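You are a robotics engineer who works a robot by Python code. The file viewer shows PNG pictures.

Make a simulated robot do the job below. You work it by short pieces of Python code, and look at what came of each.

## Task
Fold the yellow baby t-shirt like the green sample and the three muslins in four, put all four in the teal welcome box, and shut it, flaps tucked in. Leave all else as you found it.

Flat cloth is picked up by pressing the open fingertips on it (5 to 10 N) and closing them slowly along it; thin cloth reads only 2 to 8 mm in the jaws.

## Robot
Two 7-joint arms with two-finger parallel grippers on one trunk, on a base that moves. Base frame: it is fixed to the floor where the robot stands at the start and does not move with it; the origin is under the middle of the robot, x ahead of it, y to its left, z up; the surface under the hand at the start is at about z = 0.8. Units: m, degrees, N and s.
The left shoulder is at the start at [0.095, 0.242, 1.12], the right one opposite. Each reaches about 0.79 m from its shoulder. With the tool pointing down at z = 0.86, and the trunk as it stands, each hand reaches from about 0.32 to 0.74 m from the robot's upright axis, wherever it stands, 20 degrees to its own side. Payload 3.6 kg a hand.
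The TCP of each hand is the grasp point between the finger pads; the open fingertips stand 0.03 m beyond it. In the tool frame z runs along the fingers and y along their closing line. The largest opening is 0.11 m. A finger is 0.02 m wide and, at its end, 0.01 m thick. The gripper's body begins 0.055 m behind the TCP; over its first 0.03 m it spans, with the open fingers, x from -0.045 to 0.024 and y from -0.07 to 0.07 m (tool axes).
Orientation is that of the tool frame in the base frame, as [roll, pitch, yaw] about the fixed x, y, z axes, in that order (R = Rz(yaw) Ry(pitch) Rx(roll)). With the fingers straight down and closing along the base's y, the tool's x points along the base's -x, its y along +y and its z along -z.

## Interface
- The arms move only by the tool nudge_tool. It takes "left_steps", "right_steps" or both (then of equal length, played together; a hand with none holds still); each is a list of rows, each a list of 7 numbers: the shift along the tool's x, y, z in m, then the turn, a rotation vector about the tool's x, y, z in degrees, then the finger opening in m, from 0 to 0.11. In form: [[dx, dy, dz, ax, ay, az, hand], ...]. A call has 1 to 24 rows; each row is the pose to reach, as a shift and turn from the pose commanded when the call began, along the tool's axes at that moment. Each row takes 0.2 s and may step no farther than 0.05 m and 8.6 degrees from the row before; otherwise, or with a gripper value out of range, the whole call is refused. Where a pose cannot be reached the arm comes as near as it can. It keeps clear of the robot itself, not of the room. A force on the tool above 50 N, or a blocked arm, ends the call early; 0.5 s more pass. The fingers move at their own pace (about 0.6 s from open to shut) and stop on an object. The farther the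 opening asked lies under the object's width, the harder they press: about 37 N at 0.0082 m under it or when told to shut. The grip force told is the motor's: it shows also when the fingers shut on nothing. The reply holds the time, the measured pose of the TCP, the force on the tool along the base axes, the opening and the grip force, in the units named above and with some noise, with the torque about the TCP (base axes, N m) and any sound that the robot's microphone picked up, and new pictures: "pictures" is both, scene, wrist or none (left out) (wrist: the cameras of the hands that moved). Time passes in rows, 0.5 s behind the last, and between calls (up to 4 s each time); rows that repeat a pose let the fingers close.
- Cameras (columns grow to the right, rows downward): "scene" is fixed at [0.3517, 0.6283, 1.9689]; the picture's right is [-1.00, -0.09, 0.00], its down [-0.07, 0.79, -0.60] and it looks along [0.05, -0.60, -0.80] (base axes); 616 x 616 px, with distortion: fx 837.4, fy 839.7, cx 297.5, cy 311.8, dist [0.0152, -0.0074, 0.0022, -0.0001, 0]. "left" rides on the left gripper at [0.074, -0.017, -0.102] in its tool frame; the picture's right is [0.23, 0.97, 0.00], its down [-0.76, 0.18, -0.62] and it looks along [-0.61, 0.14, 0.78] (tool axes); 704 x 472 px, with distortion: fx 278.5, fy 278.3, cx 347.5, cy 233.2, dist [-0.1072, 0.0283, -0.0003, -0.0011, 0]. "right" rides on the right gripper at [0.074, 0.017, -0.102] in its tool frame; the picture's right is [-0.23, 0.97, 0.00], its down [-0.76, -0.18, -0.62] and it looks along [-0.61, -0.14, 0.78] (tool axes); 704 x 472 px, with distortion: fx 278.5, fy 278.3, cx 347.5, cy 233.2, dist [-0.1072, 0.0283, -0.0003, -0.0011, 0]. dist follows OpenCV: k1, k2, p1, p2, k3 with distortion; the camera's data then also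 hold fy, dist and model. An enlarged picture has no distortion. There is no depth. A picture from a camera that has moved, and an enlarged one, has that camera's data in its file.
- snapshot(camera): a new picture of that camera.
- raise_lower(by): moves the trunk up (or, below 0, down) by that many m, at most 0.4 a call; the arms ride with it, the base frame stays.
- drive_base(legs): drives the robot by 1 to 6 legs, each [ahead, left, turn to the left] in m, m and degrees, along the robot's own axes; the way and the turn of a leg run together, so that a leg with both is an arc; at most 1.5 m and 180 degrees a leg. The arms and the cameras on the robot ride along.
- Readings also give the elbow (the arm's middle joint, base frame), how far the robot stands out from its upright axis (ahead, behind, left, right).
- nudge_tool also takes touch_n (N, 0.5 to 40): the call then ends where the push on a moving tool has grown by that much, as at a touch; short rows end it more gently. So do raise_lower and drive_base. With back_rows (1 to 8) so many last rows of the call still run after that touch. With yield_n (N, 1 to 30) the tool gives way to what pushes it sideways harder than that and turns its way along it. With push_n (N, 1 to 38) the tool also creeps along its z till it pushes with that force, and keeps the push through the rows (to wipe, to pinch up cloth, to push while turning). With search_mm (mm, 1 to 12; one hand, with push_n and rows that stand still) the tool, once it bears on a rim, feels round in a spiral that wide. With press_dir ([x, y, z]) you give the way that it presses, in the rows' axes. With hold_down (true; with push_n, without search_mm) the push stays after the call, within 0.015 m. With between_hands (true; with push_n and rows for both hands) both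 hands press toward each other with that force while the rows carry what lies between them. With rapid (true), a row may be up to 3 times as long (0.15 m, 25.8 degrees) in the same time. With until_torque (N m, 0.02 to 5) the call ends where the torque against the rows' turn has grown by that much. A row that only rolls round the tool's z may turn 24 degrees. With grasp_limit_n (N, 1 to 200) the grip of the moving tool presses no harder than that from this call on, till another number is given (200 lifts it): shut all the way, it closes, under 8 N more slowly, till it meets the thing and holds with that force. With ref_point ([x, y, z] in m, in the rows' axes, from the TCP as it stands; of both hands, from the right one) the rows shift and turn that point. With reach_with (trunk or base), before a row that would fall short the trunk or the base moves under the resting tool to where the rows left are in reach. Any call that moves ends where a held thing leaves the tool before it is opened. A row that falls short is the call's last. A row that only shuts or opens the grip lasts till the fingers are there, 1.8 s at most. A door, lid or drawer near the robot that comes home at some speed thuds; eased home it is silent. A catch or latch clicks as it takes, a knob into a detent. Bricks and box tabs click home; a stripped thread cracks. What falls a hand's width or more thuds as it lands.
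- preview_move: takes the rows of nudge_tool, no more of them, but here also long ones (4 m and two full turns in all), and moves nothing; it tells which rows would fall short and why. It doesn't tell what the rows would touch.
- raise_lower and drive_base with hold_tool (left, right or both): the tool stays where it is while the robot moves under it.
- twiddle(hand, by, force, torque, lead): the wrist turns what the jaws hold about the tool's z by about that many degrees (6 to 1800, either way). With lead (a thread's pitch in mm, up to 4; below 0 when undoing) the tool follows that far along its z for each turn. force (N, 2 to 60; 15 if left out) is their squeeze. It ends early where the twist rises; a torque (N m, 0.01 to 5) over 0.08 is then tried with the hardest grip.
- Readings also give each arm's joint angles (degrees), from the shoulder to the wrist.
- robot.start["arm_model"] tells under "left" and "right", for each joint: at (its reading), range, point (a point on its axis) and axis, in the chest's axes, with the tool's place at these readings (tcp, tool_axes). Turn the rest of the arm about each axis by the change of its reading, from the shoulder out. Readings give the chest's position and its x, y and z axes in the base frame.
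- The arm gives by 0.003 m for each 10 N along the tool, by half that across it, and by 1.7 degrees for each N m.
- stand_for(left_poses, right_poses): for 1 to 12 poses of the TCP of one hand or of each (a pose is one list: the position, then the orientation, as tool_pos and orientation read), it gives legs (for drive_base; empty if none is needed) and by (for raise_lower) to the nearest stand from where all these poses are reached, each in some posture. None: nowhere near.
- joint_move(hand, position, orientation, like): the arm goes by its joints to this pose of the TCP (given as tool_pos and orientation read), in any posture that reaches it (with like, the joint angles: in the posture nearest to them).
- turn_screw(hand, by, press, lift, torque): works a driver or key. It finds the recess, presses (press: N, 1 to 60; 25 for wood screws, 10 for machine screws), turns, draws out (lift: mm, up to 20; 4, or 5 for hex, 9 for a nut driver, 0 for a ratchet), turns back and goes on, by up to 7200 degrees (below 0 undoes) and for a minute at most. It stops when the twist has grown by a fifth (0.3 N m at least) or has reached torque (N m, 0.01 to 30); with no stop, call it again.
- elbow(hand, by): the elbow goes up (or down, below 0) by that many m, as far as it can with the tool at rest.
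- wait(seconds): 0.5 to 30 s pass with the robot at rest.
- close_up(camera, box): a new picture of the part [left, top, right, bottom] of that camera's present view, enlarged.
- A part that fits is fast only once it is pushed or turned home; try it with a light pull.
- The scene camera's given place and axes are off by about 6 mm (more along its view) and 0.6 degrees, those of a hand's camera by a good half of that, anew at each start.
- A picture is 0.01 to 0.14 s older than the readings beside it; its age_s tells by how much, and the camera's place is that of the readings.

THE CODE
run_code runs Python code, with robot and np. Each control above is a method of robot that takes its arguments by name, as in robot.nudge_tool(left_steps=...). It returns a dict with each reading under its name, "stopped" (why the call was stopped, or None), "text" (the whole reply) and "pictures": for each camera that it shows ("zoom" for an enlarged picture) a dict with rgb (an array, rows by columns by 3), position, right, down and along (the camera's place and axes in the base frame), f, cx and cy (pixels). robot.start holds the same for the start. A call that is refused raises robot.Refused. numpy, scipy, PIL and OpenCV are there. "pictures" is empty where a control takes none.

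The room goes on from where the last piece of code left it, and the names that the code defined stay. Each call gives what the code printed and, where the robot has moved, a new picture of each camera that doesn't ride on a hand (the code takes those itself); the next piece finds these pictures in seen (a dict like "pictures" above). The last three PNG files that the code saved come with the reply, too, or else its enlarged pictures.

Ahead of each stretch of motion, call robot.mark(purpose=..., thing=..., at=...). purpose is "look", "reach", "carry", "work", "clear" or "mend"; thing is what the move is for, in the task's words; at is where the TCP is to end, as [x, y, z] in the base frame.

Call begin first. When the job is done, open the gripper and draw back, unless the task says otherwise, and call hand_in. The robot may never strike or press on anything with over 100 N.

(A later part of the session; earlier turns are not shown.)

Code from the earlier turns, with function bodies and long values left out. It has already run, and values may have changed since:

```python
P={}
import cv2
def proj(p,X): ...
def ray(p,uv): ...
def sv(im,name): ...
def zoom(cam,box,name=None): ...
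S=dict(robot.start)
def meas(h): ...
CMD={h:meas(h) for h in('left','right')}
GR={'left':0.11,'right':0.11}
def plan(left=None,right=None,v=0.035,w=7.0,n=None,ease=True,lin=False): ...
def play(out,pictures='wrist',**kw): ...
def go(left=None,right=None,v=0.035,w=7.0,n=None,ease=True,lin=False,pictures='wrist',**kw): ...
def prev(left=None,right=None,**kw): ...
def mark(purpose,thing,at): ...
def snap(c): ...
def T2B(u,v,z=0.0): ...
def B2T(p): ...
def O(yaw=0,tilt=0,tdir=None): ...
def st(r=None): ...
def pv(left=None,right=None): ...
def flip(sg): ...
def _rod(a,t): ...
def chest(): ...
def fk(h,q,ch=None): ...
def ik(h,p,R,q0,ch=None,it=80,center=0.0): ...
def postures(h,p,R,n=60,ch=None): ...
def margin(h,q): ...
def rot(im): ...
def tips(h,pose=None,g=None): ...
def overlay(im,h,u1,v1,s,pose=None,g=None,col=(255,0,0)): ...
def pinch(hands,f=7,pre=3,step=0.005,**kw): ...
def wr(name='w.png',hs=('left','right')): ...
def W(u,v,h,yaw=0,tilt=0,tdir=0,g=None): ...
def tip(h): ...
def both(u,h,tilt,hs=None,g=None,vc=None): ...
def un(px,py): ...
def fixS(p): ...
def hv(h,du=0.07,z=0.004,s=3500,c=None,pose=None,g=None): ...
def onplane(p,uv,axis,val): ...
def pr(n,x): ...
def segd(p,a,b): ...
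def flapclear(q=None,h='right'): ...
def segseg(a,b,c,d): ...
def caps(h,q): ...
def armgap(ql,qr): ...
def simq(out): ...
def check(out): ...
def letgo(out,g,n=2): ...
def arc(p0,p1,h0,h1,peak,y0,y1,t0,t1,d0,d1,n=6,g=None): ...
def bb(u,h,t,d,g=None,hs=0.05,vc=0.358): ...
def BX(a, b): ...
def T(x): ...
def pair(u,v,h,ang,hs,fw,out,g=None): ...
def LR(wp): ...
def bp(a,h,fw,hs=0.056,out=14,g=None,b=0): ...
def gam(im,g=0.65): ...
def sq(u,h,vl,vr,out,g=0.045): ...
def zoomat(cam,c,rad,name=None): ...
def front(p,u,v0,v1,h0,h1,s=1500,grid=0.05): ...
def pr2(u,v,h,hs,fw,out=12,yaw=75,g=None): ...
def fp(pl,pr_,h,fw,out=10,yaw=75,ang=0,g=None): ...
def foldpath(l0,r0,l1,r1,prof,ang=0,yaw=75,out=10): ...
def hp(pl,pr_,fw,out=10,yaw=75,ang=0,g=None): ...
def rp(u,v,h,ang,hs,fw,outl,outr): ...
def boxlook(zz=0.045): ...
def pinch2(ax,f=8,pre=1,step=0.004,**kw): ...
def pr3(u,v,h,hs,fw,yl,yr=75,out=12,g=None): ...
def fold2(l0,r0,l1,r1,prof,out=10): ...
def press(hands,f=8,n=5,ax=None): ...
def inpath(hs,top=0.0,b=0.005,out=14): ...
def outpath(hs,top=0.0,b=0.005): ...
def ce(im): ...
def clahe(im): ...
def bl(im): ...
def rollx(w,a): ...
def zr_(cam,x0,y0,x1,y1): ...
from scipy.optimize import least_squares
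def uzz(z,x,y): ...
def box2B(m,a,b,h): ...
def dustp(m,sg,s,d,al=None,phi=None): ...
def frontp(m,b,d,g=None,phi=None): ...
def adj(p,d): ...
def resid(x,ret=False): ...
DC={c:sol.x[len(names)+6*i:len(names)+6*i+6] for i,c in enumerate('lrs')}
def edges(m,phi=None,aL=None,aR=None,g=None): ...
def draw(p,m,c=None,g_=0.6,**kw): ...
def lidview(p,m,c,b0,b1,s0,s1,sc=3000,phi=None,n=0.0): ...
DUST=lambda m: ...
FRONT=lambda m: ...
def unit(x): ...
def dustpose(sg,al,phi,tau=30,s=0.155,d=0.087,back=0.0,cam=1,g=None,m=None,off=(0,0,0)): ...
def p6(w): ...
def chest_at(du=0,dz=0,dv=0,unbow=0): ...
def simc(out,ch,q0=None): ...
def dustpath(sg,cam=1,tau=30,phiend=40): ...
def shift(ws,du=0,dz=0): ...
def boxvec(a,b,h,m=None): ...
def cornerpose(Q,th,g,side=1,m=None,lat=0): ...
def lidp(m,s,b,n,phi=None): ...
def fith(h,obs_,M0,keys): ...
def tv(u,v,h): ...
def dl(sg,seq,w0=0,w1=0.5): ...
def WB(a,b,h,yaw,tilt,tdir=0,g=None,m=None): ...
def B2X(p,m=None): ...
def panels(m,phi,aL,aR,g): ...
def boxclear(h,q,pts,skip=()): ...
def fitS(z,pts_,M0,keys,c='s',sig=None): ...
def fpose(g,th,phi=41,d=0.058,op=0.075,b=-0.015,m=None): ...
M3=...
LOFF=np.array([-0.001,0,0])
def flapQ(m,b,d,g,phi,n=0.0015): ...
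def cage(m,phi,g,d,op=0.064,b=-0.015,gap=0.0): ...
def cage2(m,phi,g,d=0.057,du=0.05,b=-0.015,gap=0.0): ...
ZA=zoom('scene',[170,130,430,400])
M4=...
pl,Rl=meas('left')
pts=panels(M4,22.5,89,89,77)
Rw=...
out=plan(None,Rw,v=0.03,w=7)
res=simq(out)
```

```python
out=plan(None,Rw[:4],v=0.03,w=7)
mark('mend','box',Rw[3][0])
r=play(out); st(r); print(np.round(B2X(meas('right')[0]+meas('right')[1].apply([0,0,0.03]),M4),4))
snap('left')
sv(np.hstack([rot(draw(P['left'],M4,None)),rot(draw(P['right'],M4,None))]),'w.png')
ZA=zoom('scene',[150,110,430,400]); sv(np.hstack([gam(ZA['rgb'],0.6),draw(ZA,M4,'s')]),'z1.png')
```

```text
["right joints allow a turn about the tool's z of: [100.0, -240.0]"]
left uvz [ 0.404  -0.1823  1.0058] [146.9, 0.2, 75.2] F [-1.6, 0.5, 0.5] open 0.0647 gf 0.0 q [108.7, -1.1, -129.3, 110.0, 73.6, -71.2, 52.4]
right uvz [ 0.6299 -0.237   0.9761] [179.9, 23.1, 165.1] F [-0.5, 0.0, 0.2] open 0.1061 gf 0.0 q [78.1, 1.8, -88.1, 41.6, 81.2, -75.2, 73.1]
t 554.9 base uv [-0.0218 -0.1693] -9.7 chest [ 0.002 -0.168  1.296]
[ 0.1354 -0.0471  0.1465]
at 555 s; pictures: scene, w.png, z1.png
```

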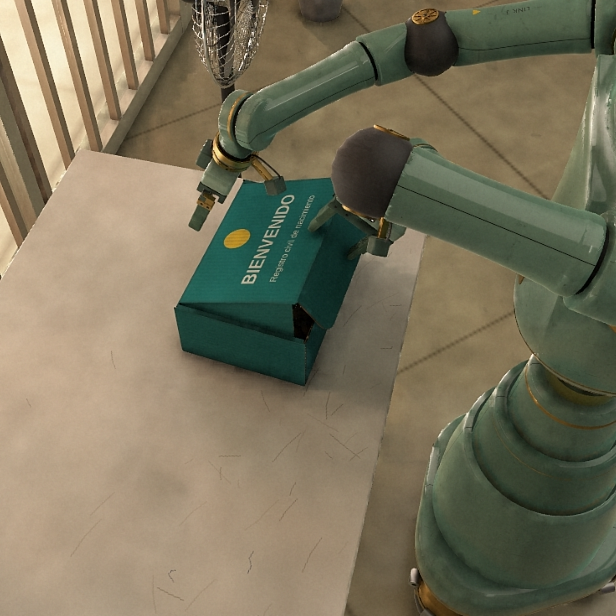

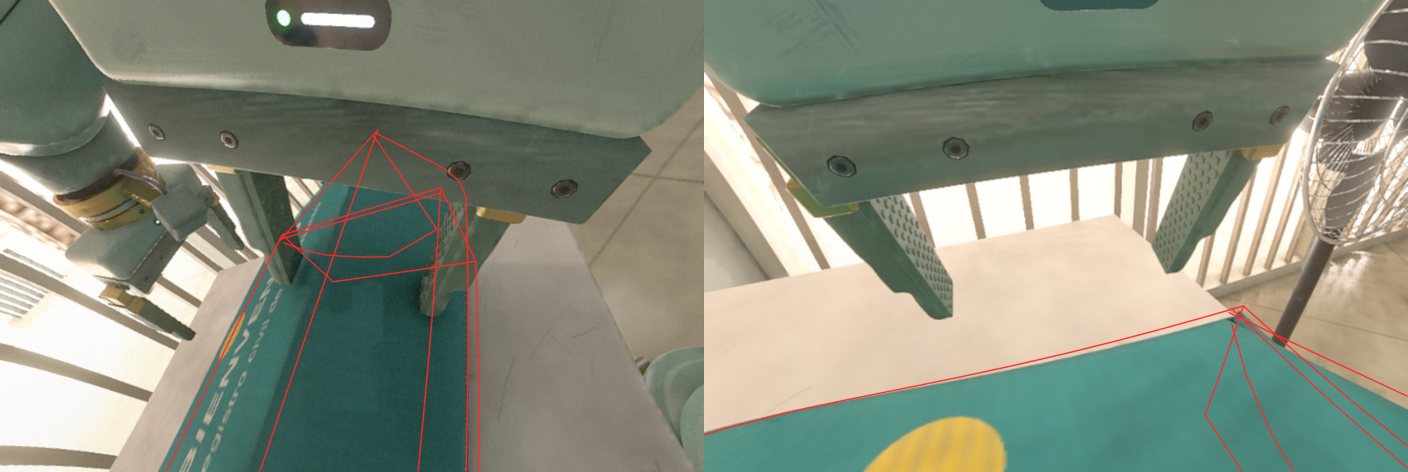

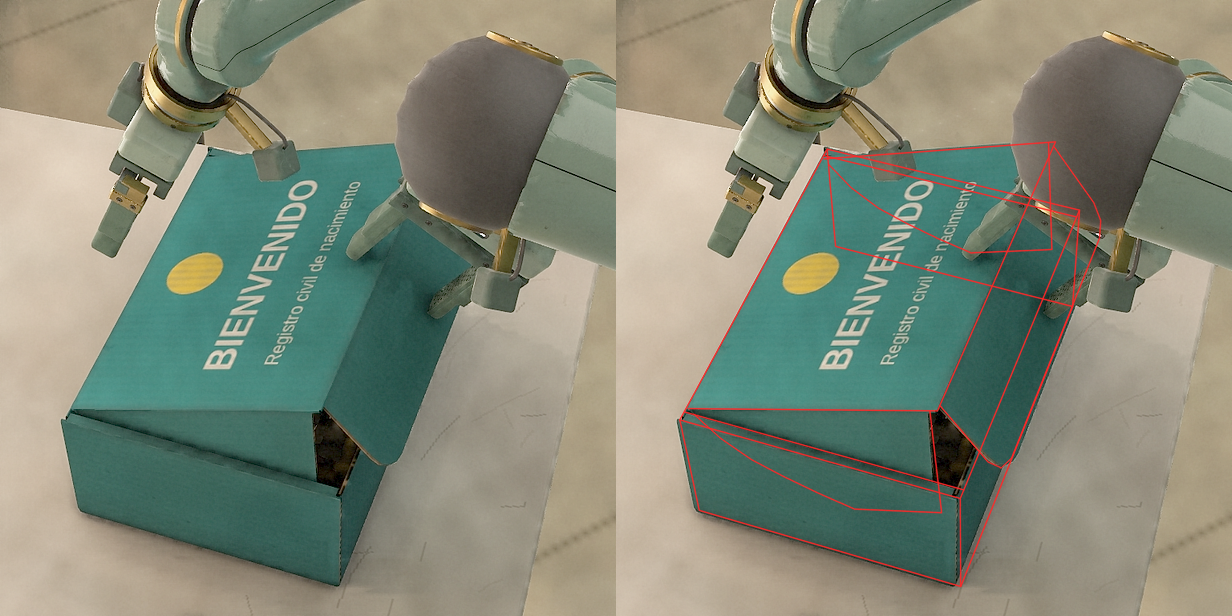

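```python
print(LOFF)
st()
```

```text
[-0.001  0.     0.   ]
left uvz [ 0.404  -0.1823  1.0058] [146.9, 0.2, 75.2] F [-1.6, 0.5, 0.5] open 0.0647 gf 0.0 q [108.7, -1.1, -129.3, 110.0, 73.6, -71.2, 52.4]
right uvz [ 0.6299 -0.237   0.9761] [179.9, 23.1, 165.1] F [-0.5, 0.0, 0.2] open 0.1061 gf 0.0 q [78.1, 1.8, -88.1, 41.6, 81.2, -75.2, 73.1]
t 554.9 base uv [-0.0218 -0.1693] -9.7 chest [ 0.002 -0.168  1.296]
at 555 s; pictures: none, as the robot has not moved
```

```python
z=zoom('scene',[170,130,430,400]); sv(z['rgb'],'a.png')
pl=snap('left'); pr=snap('right')
sv(np.hstack([rot(gam(pl['rgb'],0.7)),rot(gam(pr['rgb'],0.7))]),'b.png')
sv(draw(z,M4,'s',phi=M4['phi'],aL=89,aR=91,g=M4['gam']),'c.png')
```

```text
at 555 s; pictures: a.png, b.png, c.png
```

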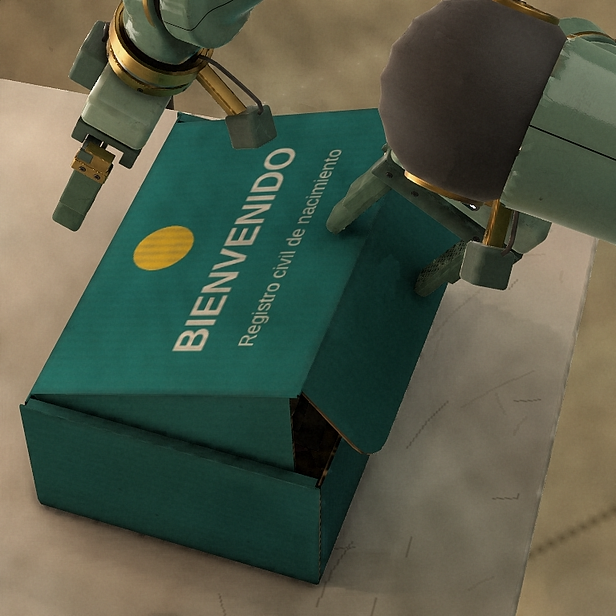

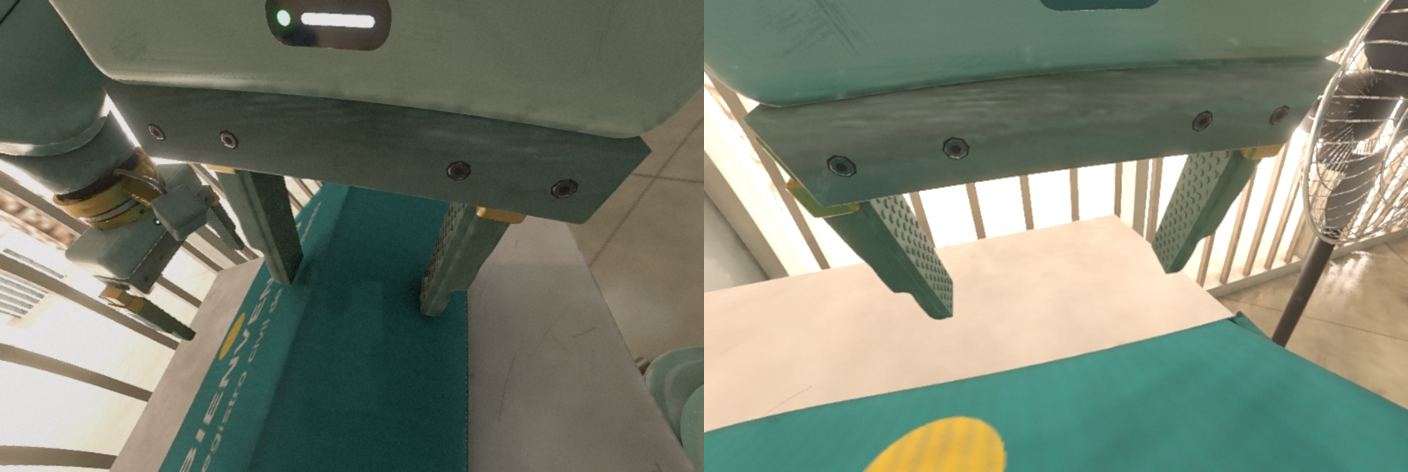

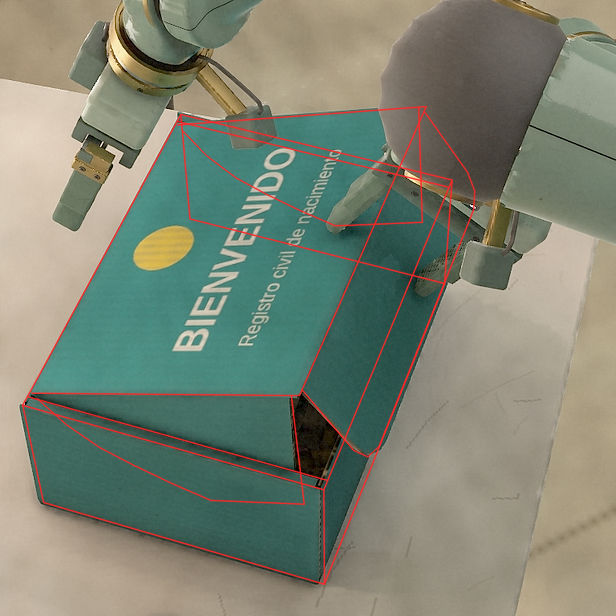

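```python
MT=dict(M4); MT.update(bu=0.472,bv=-0.176,ba=-2.0)
def mi(s,A_=None,B_=None):
    A_=A_ or M4; B_=B_ or MT; m=dict(A_)
    for k in('bu','bv','ba'): m[k]=A_[k]+(B_[k]-A_[k])*s
    return m
Lnow=(CMD['left'][0],CMD['left'][1],GR['left'])
print('now',B2X(Lnow[0],M4),'model',B2X(cage2(M4,22.2,77.4,0.048,0.027,gap=0.005)[0],M4),cage2(M4,22.2,77.4,0.048,0.027,gap=0.005)[2])
stg=[(0.0,22.2,77.4,0.048,0.027,0.005,23),(0.25,25,85,0.049,0.031,0.004,20),(0.5,27,95,0.049,0.036,0.003,17),(0.75,27.5,103,0.049,0.041,0.002,14),(1,28,110,0.049,0.045,0.001,12)]
Ls=[];Rs=[]
for s,ph,g,d,du,gp,tl in stg:
    m=mi(s); L=cage2(m,ph,g,d,du,gap=gp); R=WB(0.124-0.002*s,-0.045,0.108,0,tl,0,0.105,m=m); Ls.append(L); Rs.append(R)
    Q=flapQ(m,-0.015,d,g,ph); tipf=frontp(m,0,0.082,g,ph)
    zt=L[1].apply([0,0,1]); print(s,'Q',np.round(Q,4),'flap tip',np.round(tipf,4),'open',round(L[2],4),'lean',round(np.degrees(np.arccos(-zt[2])),1))
out=plan(Ls,Rs,v=0.02,w=5)
for i,(q,e) in enumerate(simq(out)):
    print(i,round(e,4),np.round(q['left']),np.round(q['right']),armgap(q['left'],q['right']) if True else '',boxclear('right',q['right'],panels(mi(min(1,i/(len(out['left'])-1))),28,89,91,100)))
```

```text
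now [-0.10620079 -0.01458928  0.20306705] model [-0.10697729 -0.015       0.20473261] 0.06577761629657482
0.0 Q [-0.1193 -0.015   0.162 ] flap tip [-0.1365  0.      0.1332] open 0.0658 lean 31.5
0.25 Q [-0.1123 -0.015   0.1684] flap tip [-0.1265  0.      0.1391] open 0.0655 lean 30.8
0.5 Q [-0.103 -0.015  0.172] flap tip [-0.113   0.      0.1408] open 0.0629 lean 31.1
0.75 Q [-0.0961 -0.015   0.1714] flap tip [-0.1019  0.      0.1391] open 0.0604 lean 31.1
1 Q [-0.0898 -0.015   0.1718] flap tip [-0.0919  0.      0.1389] open 0.0573 lean 30.9
0 0.0 [ 109.   -1. -129.  109.   74.  -71.   52.] [ 77.   0. -88.  38.  80. -73.  71.] (np.float64(0.065), 5, 2) (0.015, 6)
1 0.0001 [ 109.   -1. -129.  109.   75.  -70.   51.] [ 75.  -0. -89.  37.  79. -71.  71.] (np.float64(0.055), 5, 2) (0.009, 6)
2 0.0001 [ 109.   -1. -129.  109.   77.  -70.   50.] [ 75.   0. -89.  39.  79. -72.  72.] (np.float64(0.051), 5, 2) (0.007, 6)
3 0.0 [ 110.   -2. -128.  110.   79.  -71.   51.] [ 75.   0. -88.  39.  84. -76.  70.] (np.float64(0.049), 6, 7) (0.003, 6)
4 0.0001 [ 110.   -3. -128.  110.   80.  -72.   53.] [ 75.  -0. -86.  39.  88. -80.  68.] (np.float64(0.051), 6, 7) (-0.002, 6)
5 0.0001 [ 110.   -3. -128.  110.   80.  -72.   54.] [ 75.   0. -86.  40.  89. -82.  69.] (np.float64(0.051), 6, 7) (-0.003, 6)
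at 555 s; pictures: none, as the robot has not moved
```

```python
def RB(m,tl,off=0.0,h=0.108):
    t=np.radians(tl); return WB(0.110+0.01/np.cos(t)+(0.12-h)*np.tan(t)+off,-0.045,h,0,tl,0,0.105,m=m)
R0=RB(M4,23,0.008,0.112); R1=RB(M4,23,0.0)
mark('mend','welcome box (draw it back to its place)',R1[0])
r=go(right=[R0,R1],v=0.012,w=5,pictures='none',touch_n=8); st(r)
if not r['stopped']:
    Ls=[];Rs=[]
    for s,ph,g,d,du,gp,tl in stg[1:3]:
        m=mi(s); Ls.append(cage2(m,ph,g,d,du,gap=gp)); Rs.append(RB(m,tl))
    mark('work','front flap of the welcome box',Ls[-1][0])
    r=go(Ls,Rs,v=0.006,w=3,touch_n=10); st(r)
z=zoom('scene',[170,130,430,400]); sv(z['rgb'],'a.png')
pl=snap('left'); pr=snap('right')
sv(np.hstack([rot(gam(pl['rgb'],0.7)),rot(gam(pr['rgb'],0.7))]),'b.png')
sv(draw(z,mi(0.5),'s',phi=27,aL=89,aR=91,g=95),'c.png')
```

```text
["right joints allow a turn about the tool's z of: [100.0, -240.0]"]
left uvz [ 0.4039 -0.1823  1.0057] [146.9, 0.2, 75.2] F [-2.1, 0.3, 0.0] open 0.065 gf 0.0 q [108.7, -1.1, -129.3, 110.0, 73.7, -71.2, 52.4]
right uvz [ 0.6214 -0.2347  0.9387] [179.9, 23.3, 165.1] F [-0.5, 0.1, 0.0] open 0.1061 gf 0.0 q [74.5, 0.5, -89.0, 39.3, 77.5, -70.8, 72.5]
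t 557.0 base uv [-0.0218 -0.1693] -9.7 chest [ 0.002 -0.168  1.296]
["left joints allow a turn about the tool's z of: [230.0, -120.0]", "right joints allow a turn about the tool's z of: [100.0, -240.0]"]
left uvz [ 0.3987 -0.1851  1.0162] [148.8, -0.1, 77.0] F [-3.7, 1.4, -0.4] open 0.0624 gf 1.5 q [110.5, -1.7, -127.9, 110.0, 79.1, -71.4, 51.4]
right uvz [ 0.6057 -0.2306  0.9403] [179.9, 17.1, 166.5] F [2.8, -1.7, 0.9] open 0.1061 gf 0.1 q [74.6, 0.2, -86.2, 38.8, 83.7, -77.0, 69.5]
t 558.4 base uv [-0.0218 -0.1693] -9.7 chest [ 0.002 -0.168  1.296]
at 558 s; pictures: scene, a.png, b.png, c.png
```

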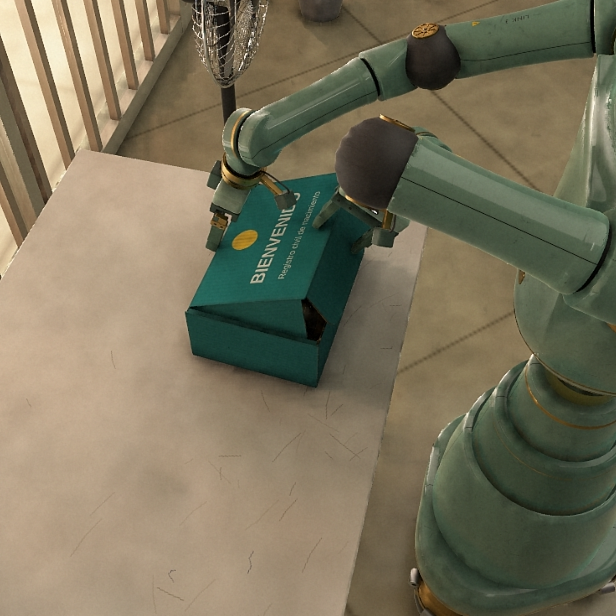

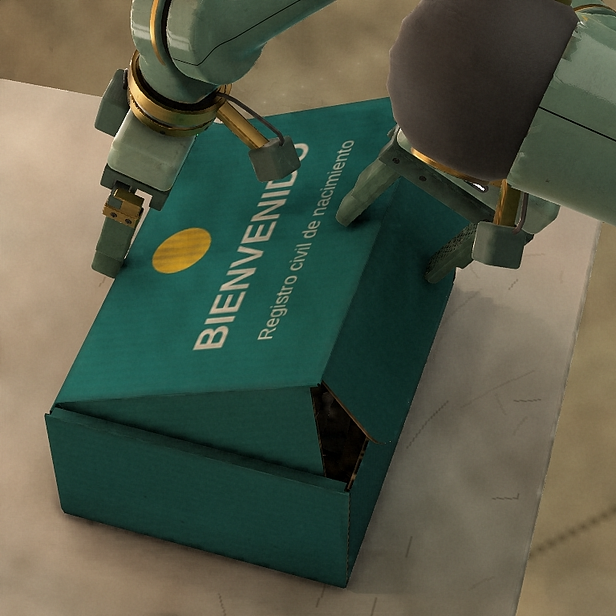

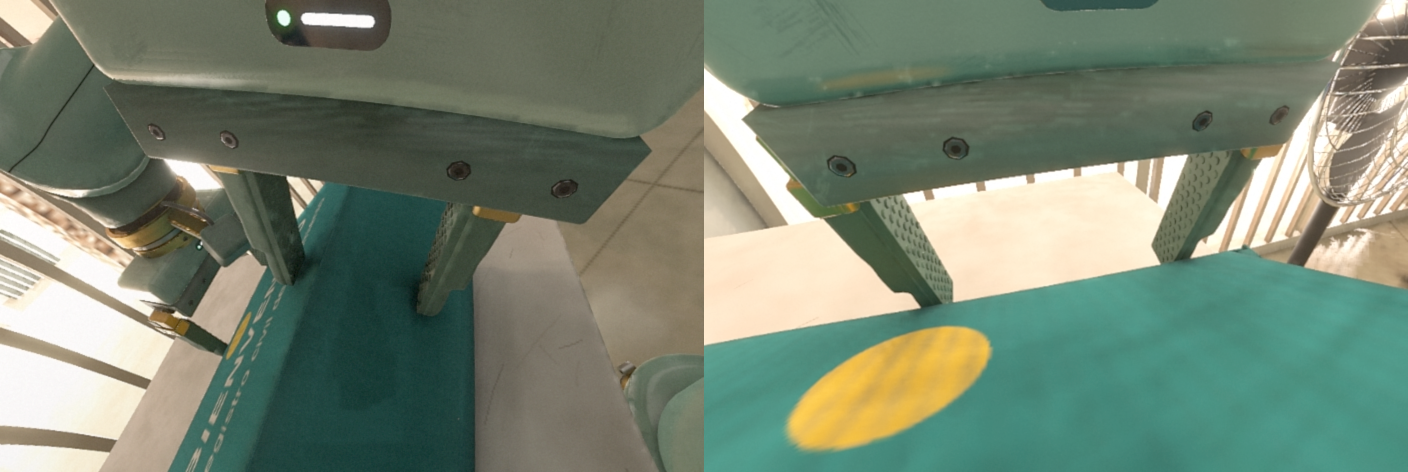

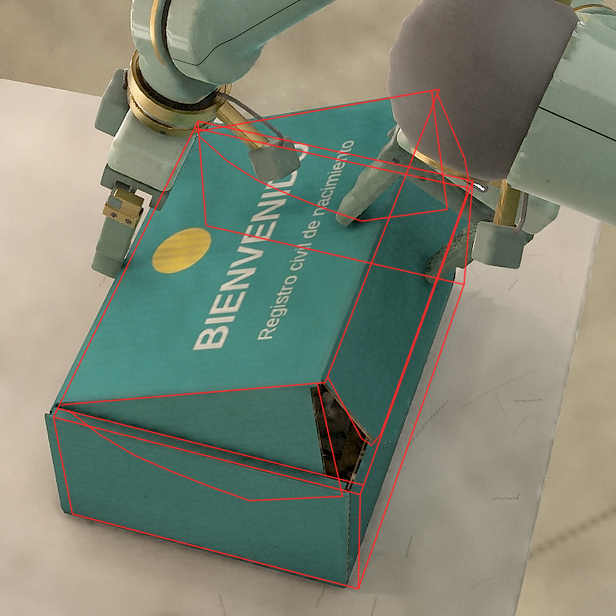

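```python
z2=zoom('scene',[280,280,350,350]); sv(gam(z2['rgb'],0.55),'a.png')
M5=fitS(z,[((46,413),lambda m:(m['A'],m['B'],m['H'])),((62,512),lambda m:(m['A'],m['B'],0)),((345,587),lambda m:(-m['A'],m['B'],0)),((349,492),lambda m:(-m['A'],m['B'],m['H'])),((320,385),lambda m:lidp(m,m['Ll'],m['wl'],0))],mi(0.5),['bu','bv','phi'])
print(mi(0.5))
sv(rot(draw(pr,M5,None,phi=M5['phi'],aL=89,aR=91,g=90)),'b.png')
sv(draw(z2,M5,'s',phi=M5['phi'],aL=89,aR=91,g=90),'c.png')
```

```text
{'bu': 0.4988, 'bv': -0.1774, 'phi': 25.2695} [2.1 0.8 2.4 0.4 1.3]
{'bu': np.float64(0.49167292264064244), 'bv': np.float64(-0.17715205799402078), 'ba': np.float64(-3.7440135900140414), 'A': np.float64(0.10992284056306097), 'B': np.float64(0.14961857590830369), 'Bi': np.float64(0.14167514652351326), 'H': np.float64(0.11966870907195122), 'phi': np.float64(22.162221697402416), 'Ll': 0.214, 'wl': 0.138, 'aL': np.float64(88.65417355793697), 'aR': 91, 'D': 0.112, 's1': 0.171, 's2': 0.095, 'gam': np.float64(77.36333846477073), 'F': 0.082}
at 558 s; pictures: a.png, b.png, c.png
```

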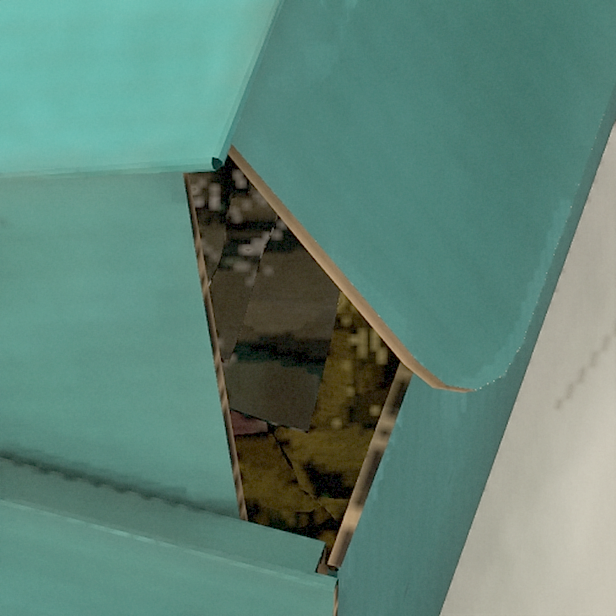

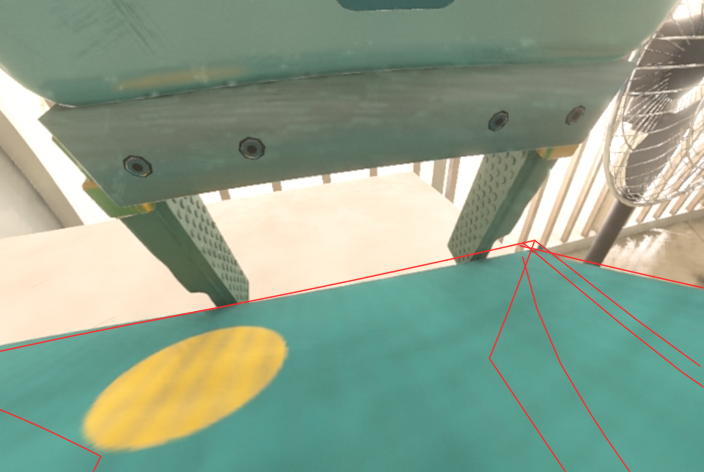

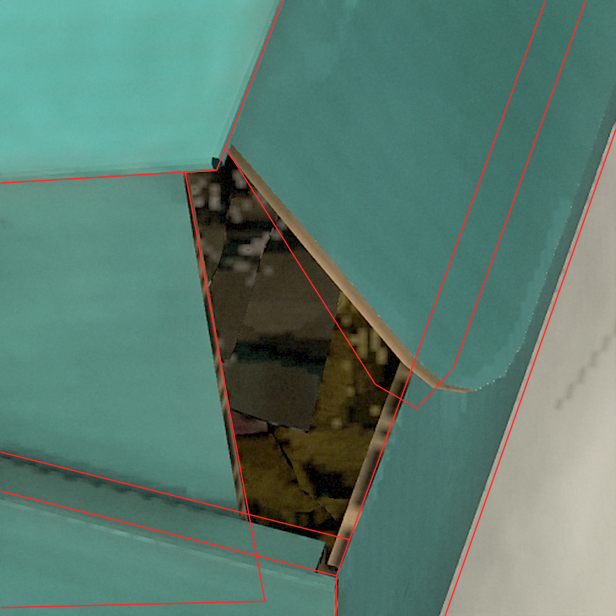

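```python
M5b=dict(M5); M5b.update(ba=-5.3,bu=0.4948)
for g in (80,):
    sv(draw(z2,M5b,'s',phi=M5['phi'],aL=89,aR=91,g=g),'a.png')
    sv(np.hstack([rot(draw(pl,M5b,None,phi=M5['phi'],aL=89,aR=91,g=g)),rot(draw(pr,M5b,None,phi=M5['phi'],aL=89,aR=91,g=g))]),'b.png')
zl=zr_('left',230,170,530,470); sv(rot(gam(zl['rgb'],0.55)),'c.png')
```

```text
at 558 s; pictures: a.png, b.png, c.png
```

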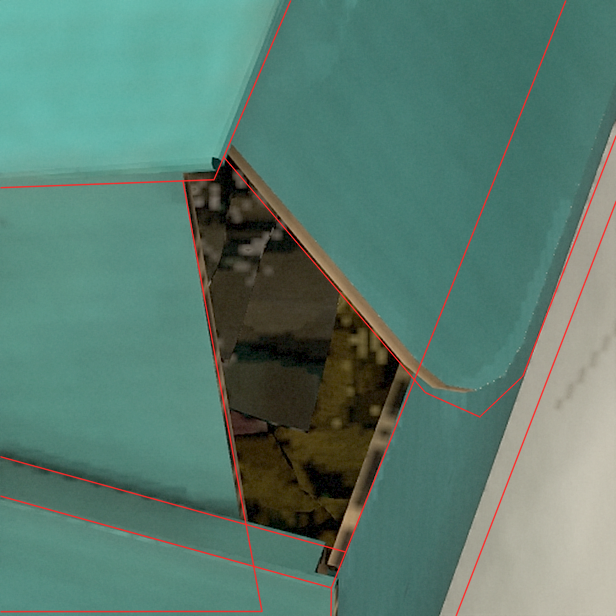

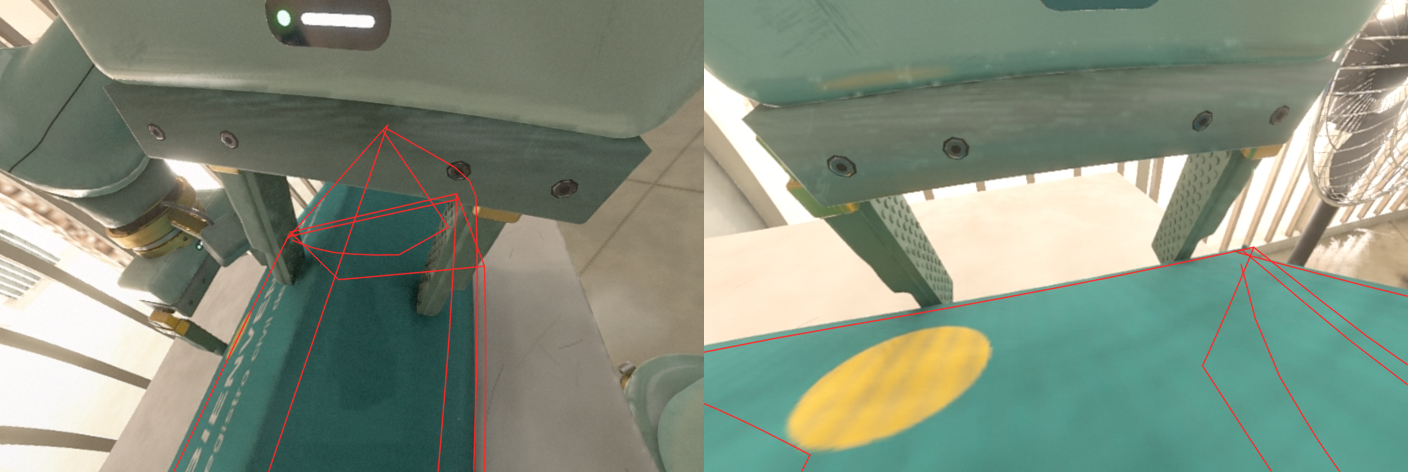

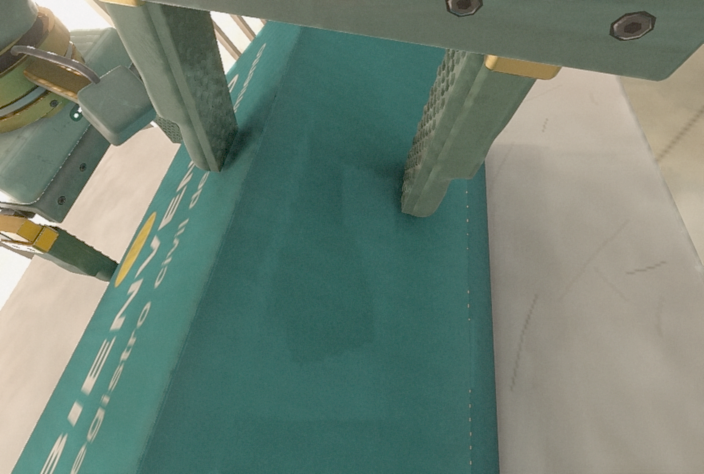

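```python
sv(rot(draw(zl,M5b,None,phi=M5['phi'],aL=89,aR=91,g=80)),'a.png')
print(zl['rgb'].shape,zl['f'],zl['cx'],zl['cy'],B2X(zl['position'],M5b))
print(DC)
p,R=meas('left'); g=S['left_opening']
for sgn in(-1,1): print(np.round(B2X(p+R.apply([0,sgn*g/2,0.03]),M5b),4))
def fitL(items,M0,keys):
    # items: (pic,camkey,uv,lambda m:(p0,p1)) ; distance of the ray from the line
    def f(x,ret=False):
        m=dict(M0); m.update(zip(keys,x)); r=[]
        for pic,c,uv,g in items:
            q=adj(pic,DC[c]) if c else pic; d=ray(q,uv)[0]; a,b=g(m); a=box2B(m,*a); b=box2B(m,*b)
            n=np.cross(d,b-a); n/=np.linalg.norm(n); r.append((a-q['position'])@n/0.001)
        return (m,np.round(r,1)) if ret else np.array(r)
    s=least_squares(f,[M0[k] for k in keys],x_scale='jac'); m,e=f(s.x,True); print({k:round(float(m[k]),4) for k in keys},e); return m
```

```text
(474, 704, 3) 404.4 391.3 370.4 [-0.16447545  0.05571596  0.293     ]
{'l': array([-0.00058446, -0.00183325, -0.00123086, -0.00691022,  0.00283422,
       -0.0048888 ]), 'r': array([ 0.00039359,  0.00046223, -0.00509676, -0.00753483,  0.00031812,
        0.00916552]), 's': array([ 0.00103916,  0.00746443,  0.007276  ,  0.00942351, -0.01152283,
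       -0.01059274])}
[-0.1062 -0.0167  0.1724]
[-0.0528 -0.0153  0.2047]
at 558 s; pictures: a.png
```

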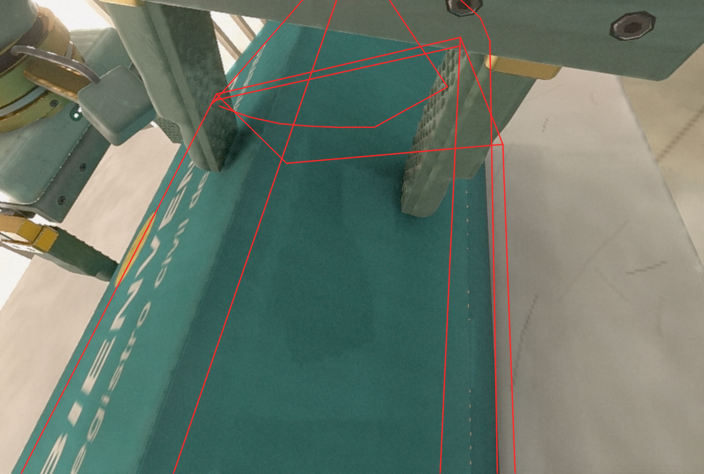

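```python
im=np.ascontiguousarray(gam(zl['rgb'],0.55))
for sgn in(-1,1):
    for x in(-0.01,0.01):
        for yy in(0,0.01):
            uv=proj(zl,np.array([p+R.apply([x,sgn*(g/2+yy),0.03])]))[0]; cv2.circle(im,tuple(np.round(uv).astype(int)),2,(255,0,0) if x>0 else (0,0,255),-1)
sv(rot(im),'a.png')
U=lambda x,y:(703-x,473-y)
crease=lambda m:(lidp(m,m['Ll']-0.0015,-.1,-0.0015),lidp(m,m['Ll']-0.0015,.1,-0.0015))
ftip=lambda m:(frontp(m,-.1,.082),frontp(m,.1,.082))
fbot=lambda m:((-m['A'],-.1,0),(-m['A'],.1,0))
hing=lambda m:((m['A']-0.001,-.1,m['H']+.002),(m['A']-0.001,.1,m['H']+.002))
it=[(zl,None,U(300,30),crease),(zl,None,U(135,473),crease),(zl,None,U(468,220),ftip),(zl,None,U(471,460),ftip),(zl,None,U(486,180),fbot),(zl,None,U(498,470),fbot),(zl,None,U(11,470),hing),(zl,None,U(180,148),hing)]
ML=fitL(it,M5b,['bu','ba','phi','gam'])
sv(rot(draw(zl,ML,None,phi=ML['phi'],aL=89,aR=91,g=ML['gam'])),'b.png')
for sgn in(-1,1): print(np.round(B2X(p+R.apply([0,sgn*g/2,0.03]),ML),4))
print(np.round(flapQ(ML,0,0.049,ML['gam'],ML['phi']),4), np.round(lidp(ML,0.214-0.036,0,-0.0015),4))
```

```text
{'bu': 0.5041, 'ba': -3.9664, 'phi': 25.369, 'gam': 78.5524} [-0.1  0.1 -0.2  0.2 -0.6  0.1 -0.6  1.4]
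[-0.1158 -0.0149  0.1724]
[-0.0625 -0.0147  0.2047]
[-0.1165  0.      0.173 ] [-0.0518  0.      0.1973]
at 558 s; pictures: a.png, b.png
```

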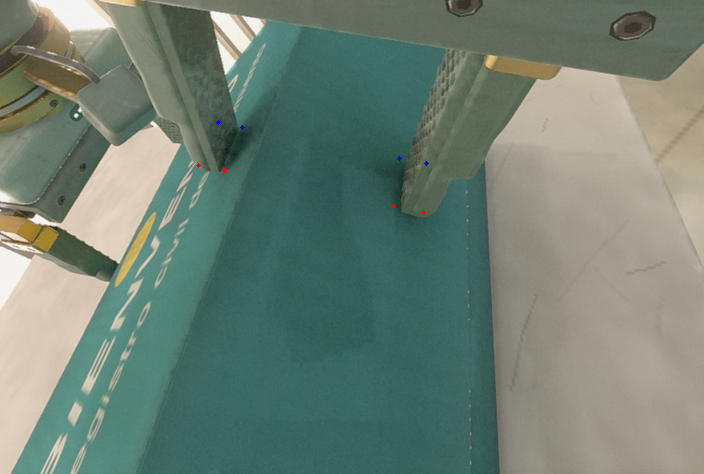

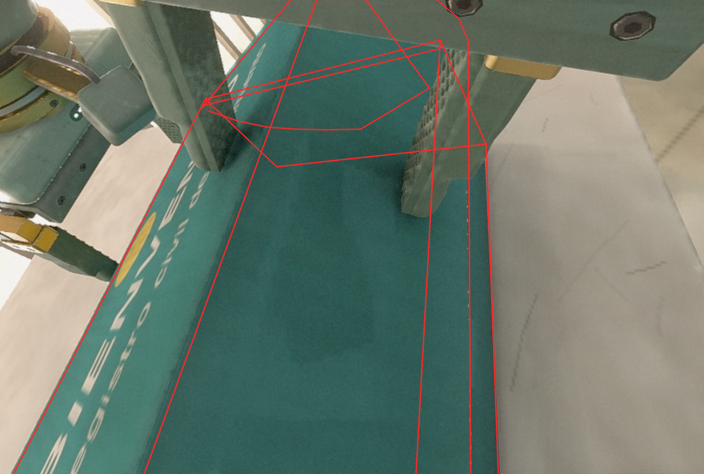

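```python
LOFF=np.array([0.0005,0,0])
MLT=dict(ML); MLT.update(bu=ML['bu']-0.027,ba=ML['ba']+1.5,bv=ML['bv']+0.001)
MR0=mi(0.5); MRT=dict(MR0); MRT.update(bu=MR0['bu']-0.027,ba=MR0['ba']+2.0,bv=MR0['bv']+0.001)
stg2=[(0.3,26.4,88,0.049,0.031,0.003,16),(0.6,27.3,98,0.049,0.038,0.002,14),(1,28,109,0.049,0.045,0.001,12)]
Ls=[cage2(mi(s,ML,MLT),ph,g_,d,du,gap=gp) for s,ph,g_,d,du,gp,tl in stg2]; Rs=[RB(mi(s,MR0,MRT),tl) for s,ph,g_,d,du,gp,tl in stg2]
print([np.round(B2T(L[0]),4) for L in Ls],[round(L[2],4) for L in Ls],np.round(B2T(CMD['left'][0]),4))
r=prev(Ls,Rs,v=0.006,w=3)
```

```text
[array([ 0.3997, -0.1863,  1.0165]), array([ 0.3996, -0.1871,  1.0156]), array([ 0.3973, -0.188 ,  1.0145])] [0.0634, 0.0616, 0.058] [ 0.3993 -0.1861  1.0159]
6 rows: every row is in reach
at 558 s; pictures: scene
```

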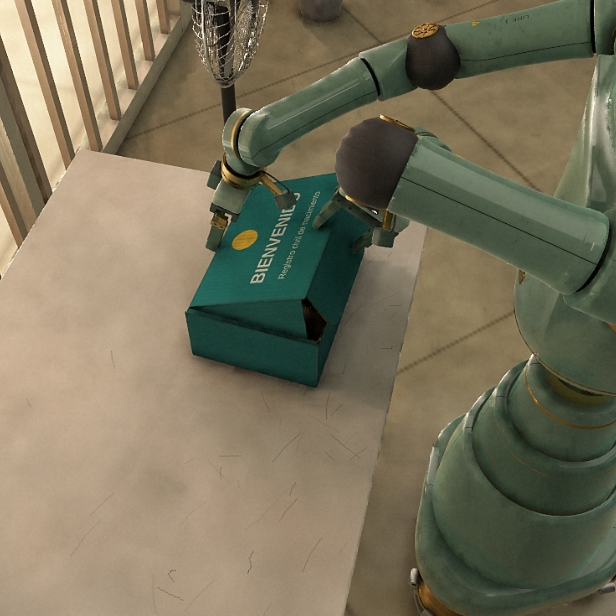

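```python
mark('work','front flap of the welcome box',Ls[-1][0])
r=go(Ls,Rs,v=0.005,w=3,touch_n=10); st(r)
z=zoom('scene',[170,130,430,400]); sv(z['rgb'],'a.png')
z2=zoom('scene',[290,280,360,350]); sv(gam(z2['rgb'],0.55),'b.png')
zl=zr_('left',230,170,530,470); sv(np.hstack([rot(gam(zl['rgb'],0.55)),rot(draw(zl,MLT,None,phi=28,aL=89,aR=91,g=109))]),'c.png')
```

```text
["left joints allow a turn about the tool's z of: [230.0, -120.0]", "right joints allow a turn about the tool's z of: [100.0, -240.0]"]
left uvz [ 0.3957 -0.1867  1.0154] [149.7, -0.2, 78.0] F [-5.1, 1.6, 1.5] open 0.0572 gf 1.4 q [110.4, -2.2, -127.6, 109.5, 80.7, -71.5, 51.6]
right uvz [ 0.5823 -0.2255  0.9413] [179.8, 12.5, 168.2] F [5.8, -2.2, 0.9] open 0.1061 gf 0.1 q [75.2, 2.4, -88.0, 44.5, 89.8, -81.7, 71.8]
t 560.0 base uv [-0.0218 -0.1693] -9.7 chest [ 0.002 -0.168  1.296]
at 560 s; pictures: scene, a.png, b.png, c.png
```

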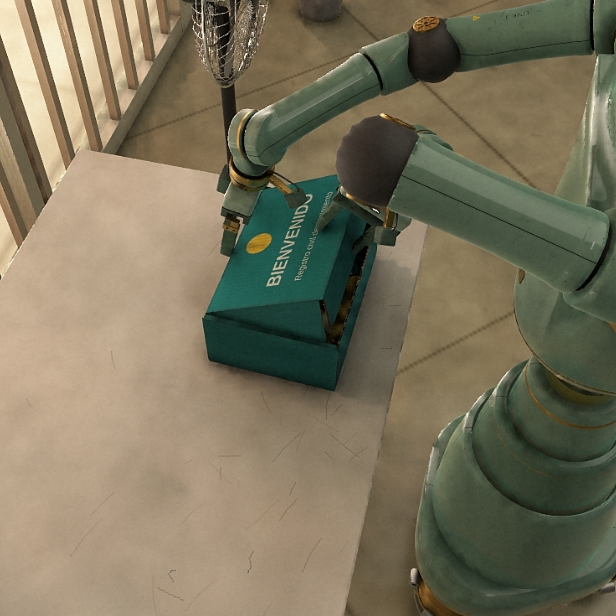

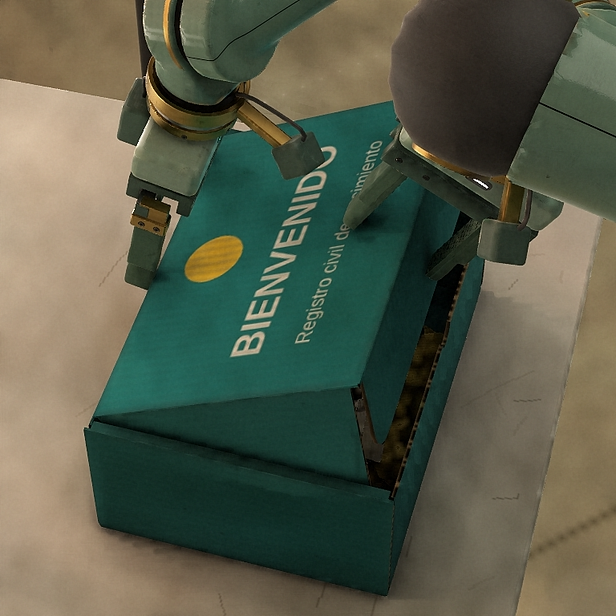

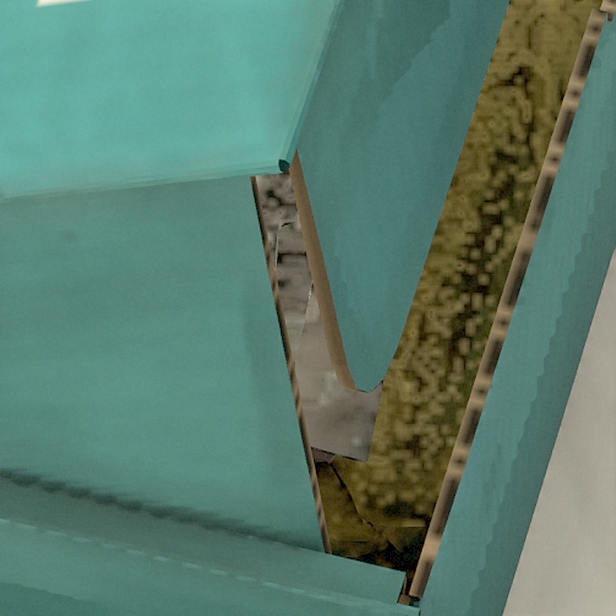

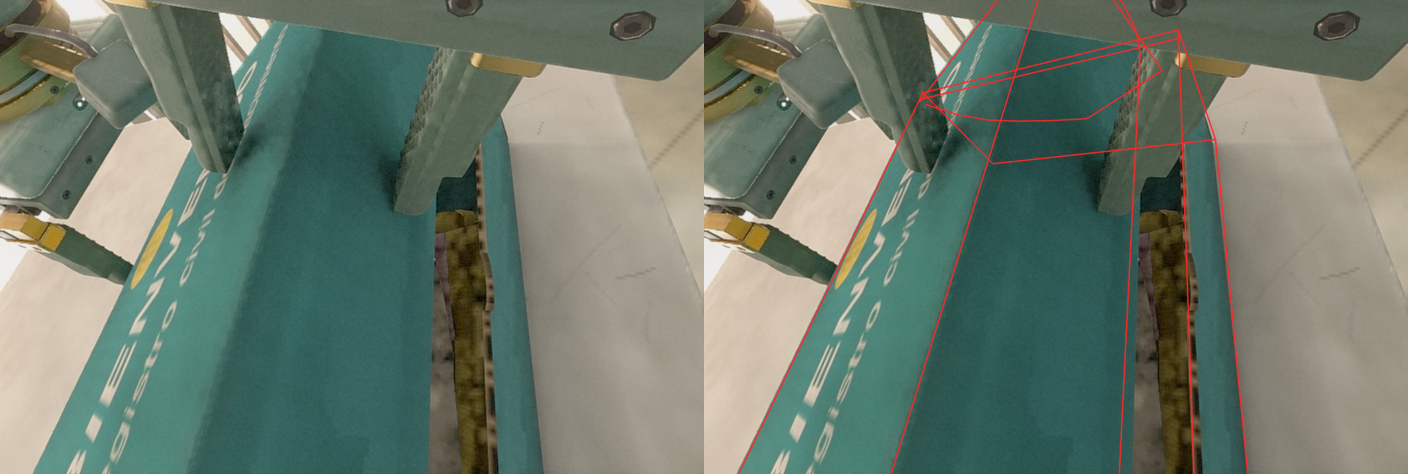

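```python
frim=lambda m:((-m['A']+0.0015,-.1,m['H']),(-m['A']+0.0015,.1,m['H']))
it=[(zl,None,U(322,32),crease),(zl,None,U(190,470),crease),(zl,None,U(436,220),ftip),(zl,None,U(430,465),ftip),(zl,None,U(510,145),fbot),(zl,None,U(541,470),fbot),(zl,None,U(35,470),hing),(zl,None,U(190,150),hing),(zl,None,U(479,160),frim),(zl,None,U(493,465),frim)]
M6=fitL(it,dict(MLT,phi=28,gam=106),['bu','ba','phi','gam'])
p,R=meas('left'); g=S['left_opening']
for sgn in(-1,1): print(np.round(B2X(p+R.apply([0,sgn*g/2,0.03]),M6),4))
print('model Q',np.round(flapQ(M6,0,0.049,M6['gam'],M6['phi']),4),'tip',np.round(frontp(M6,0,.082),4),'crease',np.round(lidp(M6,.214,0,0),4))
MS=fitS(z,[((84,428),lambda m:(m['A'],m['B'],m['H'])),((98,526),lambda m:(m['A'],m['B'],0)),((387,595),lambda m:(-m['A'],m['B'],0)),((392,499),lambda m:(-m['A'],m['B'],m['H'])),((359,386),lambda m:lidp(m,m['Ll'],m['wl'],0))],dict(M6),['bu','bv','phi'])
sv(draw(z2,MS,'s',phi=MS['phi'],aL=89,aR=91,g=M6['gam']),'a.png')
for ph in(27,24,22,20,18,16,14):
    print(ph,[ (g_,np.round(np.array(frontp(M6,0,.082,g_,ph))[[0,2]],4).tolist()) for g_ in(100,104,107)])
```

```text
{'bu': 0.4763, 'ba': -2.0326, 'phi': 27.6596, 'gam': 107.1683} [-0.1  0.1 -0.1  0.1 -0.8 -2.  -0.2  0.6  1.3  1.3]
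[-0.0898 -0.0129  0.1731]
[-0.0404 -0.0135  0.2019]
model Q [-0.091   0.      0.1711] tip [-0.0961  0.      0.1384] crease [-0.0811  0.      0.219 ]
{'bu': 0.4737, 'bv': -0.1749, 'phi': 27.4169} [2.  0.5 1.7 0.9 0.7]
27 [(100, [-0.1062, 0.1384]), (104, [-0.1007, 0.1369]), (107, [-0.0965, 0.1361])]
24 [(100, [-0.1069, 0.1271]), (104, [-0.1013, 0.126]), (107, [-0.0971, 0.1253])]
22 [(100, [-0.107, 0.1196]), (104, [-0.1014, 0.1186]), (107, [-0.0971, 0.1181])]
20 [(100, [-0.1069, 0.1121]), (104, [-0.1012, 0.1113]), (107, [-0.097, 0.111])]
18 [(100, [-0.1065, 0.1046]), (104, [-0.1008, 0.104]), (107, [-0.0965, 0.1038])]
16 [(100, [-0.1059, 0.0971]), (104, [-0.1001, 0.0967]), (107, [-0.0959, 0.0967])]
14 [(100, [-0.1049, 0.0896]), (104, [-0.0992, 0.0894]), (107, [-0.0949, 0.0896])]
at 560 s; pictures: a.png
```

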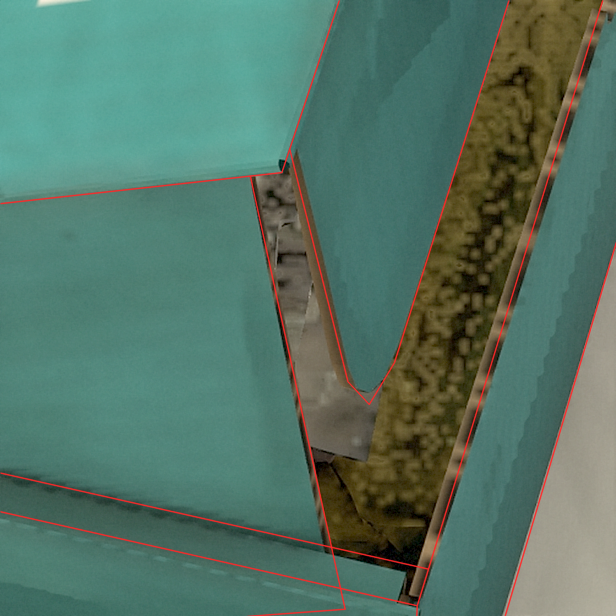

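```python
pc,Rc=CMD['left']; gc=GR['left']
Uc=B2X(pc+Rc.apply([0,gc/2,0.03]),M6); Qc=B2X(pc+Rc.apply([0,-gc/2,0.03]),M6)
th0=np.degrees(np.arctan2(Uc[2]-Qc[2],Uc[0]-Qc[0])); hg=np.array(lidp(M6,0,Uc[1],0)); print(Uc,Qc,th0,gc)
def Uat(ph):
    d=np.radians(M6['phi']-ph); e=Uc-hg
    return hg+np.array([e[0]*np.cos(d)-e[2]*np.sin(d),0,e[0]*np.sin(d)+e[2]*np.cos(d)])
def farpose(ph,th,g):
    U_=Uat(ph); t=np.radians(th); return cornerpose(U_-g*np.array([np.cos(t),0,np.sin(t)]),th,g,m=M6)
dn=[farpose(ph,th0+M6['phi']-ph,gc) for ph in(24.5,21.5,18.5)]
rest=[farpose(17,34,0.067),farpose(14,29,0.075),farpose(9,25,0.078),farpose(4,23,0.078),farpose(-0.5,22,0.078)]
for L in dn+rest:
    print(np.round(B2X(L[0]+L[1].apply([0,-L[2]/2,0.03]),M6),4),np.round(B2X(L[0]+L[1].apply([0,-L[2]/2-0.01,0.03]),M6),4),np.round(B2X(L[0]+L[1].apply([0,L[2]/2,0.03]),M6),4))
r=prev(dn+rest,v=0.006,w=3)
for q,e in simq(plan(dn+rest,v=0.012,w=5)): print(round(e,4),np.round(q['left']),armgap(q['left'],q['right']))
```

```text
[-0.0384056  -0.01467403  0.20121677] [-0.08845731 -0.01429514  0.17197355] 30.296048087555278 0.05796967533745649
[-0.091  -0.0147  0.161 ] [-0.0994 -0.0147  0.1555] [-0.0427 -0.0147  0.193 ]
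[-0.0929 -0.0147  0.1505] [-0.101  -0.0147  0.1446] [-0.0463 -0.0147  0.185 ]
[-0.0943 -0.0147  0.14  ] [-0.102  -0.0147  0.1336] [-0.0495 -0.0147  0.1768]
[-0.1065 -0.0147  0.1352] [-0.1148 -0.0147  0.1296] [-0.051  -0.0147  0.1727]
[-0.1191 -0.0147  0.1279] [-0.1279 -0.0147  0.123 ] [-0.0535 -0.0147  0.1642]
[-0.1275 -0.0147  0.117 ] [-0.1365 -0.0147  0.1128] [-0.0568 -0.0147  0.15  ]
[-0.1306 -0.0147  0.105 ] [-0.1398 -0.0147  0.1011] [-0.0588 -0.0147  0.1354]
[-0.1318 -0.0147  0.0931] [-0.1411 -0.0147  0.0893] [-0.0595 -0.0147  0.1223]
17 rows: every row is in reach
0.0 [ 109.   -3. -129.  109.   78.  -73.   55.] (np.float64(0.047), 6, 7)
0.0 [ 108.   -5. -130.  110.   75.  -75.   61.] (np.float64(0.052), 5, 7)
0.0 [ 107.   -7. -132.  111.   71.  -78.   67.] (np.float64(0.054), 5, 7)
0.0001 [ 106.   -7. -133.  110.   71.  -79.   67.] (np.float64(0.055), 5, 7)
0.0 [ 106.   -6. -132.  110.   74.  -75.   62.] (np.float64(0.051), 5, 7)
0.0 [ 105.   -5. -131.  109.   77.  -72.   57.] (np.float64(0.047), 5, 7)
0.0 [ 104.   -4. -131.  107.   78.  -69.   53.] (np.float64(0.043), 5, 7)
0.0002 [ 102.   -4. -131.  105.   79.  -68.   51.] (np.float64(0.04), 5, 7)
0.0002 [ 101.   -4. -131.  104.   79.  -67.   50.] (np.float64(0.039), 5, 7)
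0.0 [ 100.   -4. -132.  103.   79.  -66.   49.] (np.float64(0.038), 5, 7)
at 560 s; pictures: scene
```

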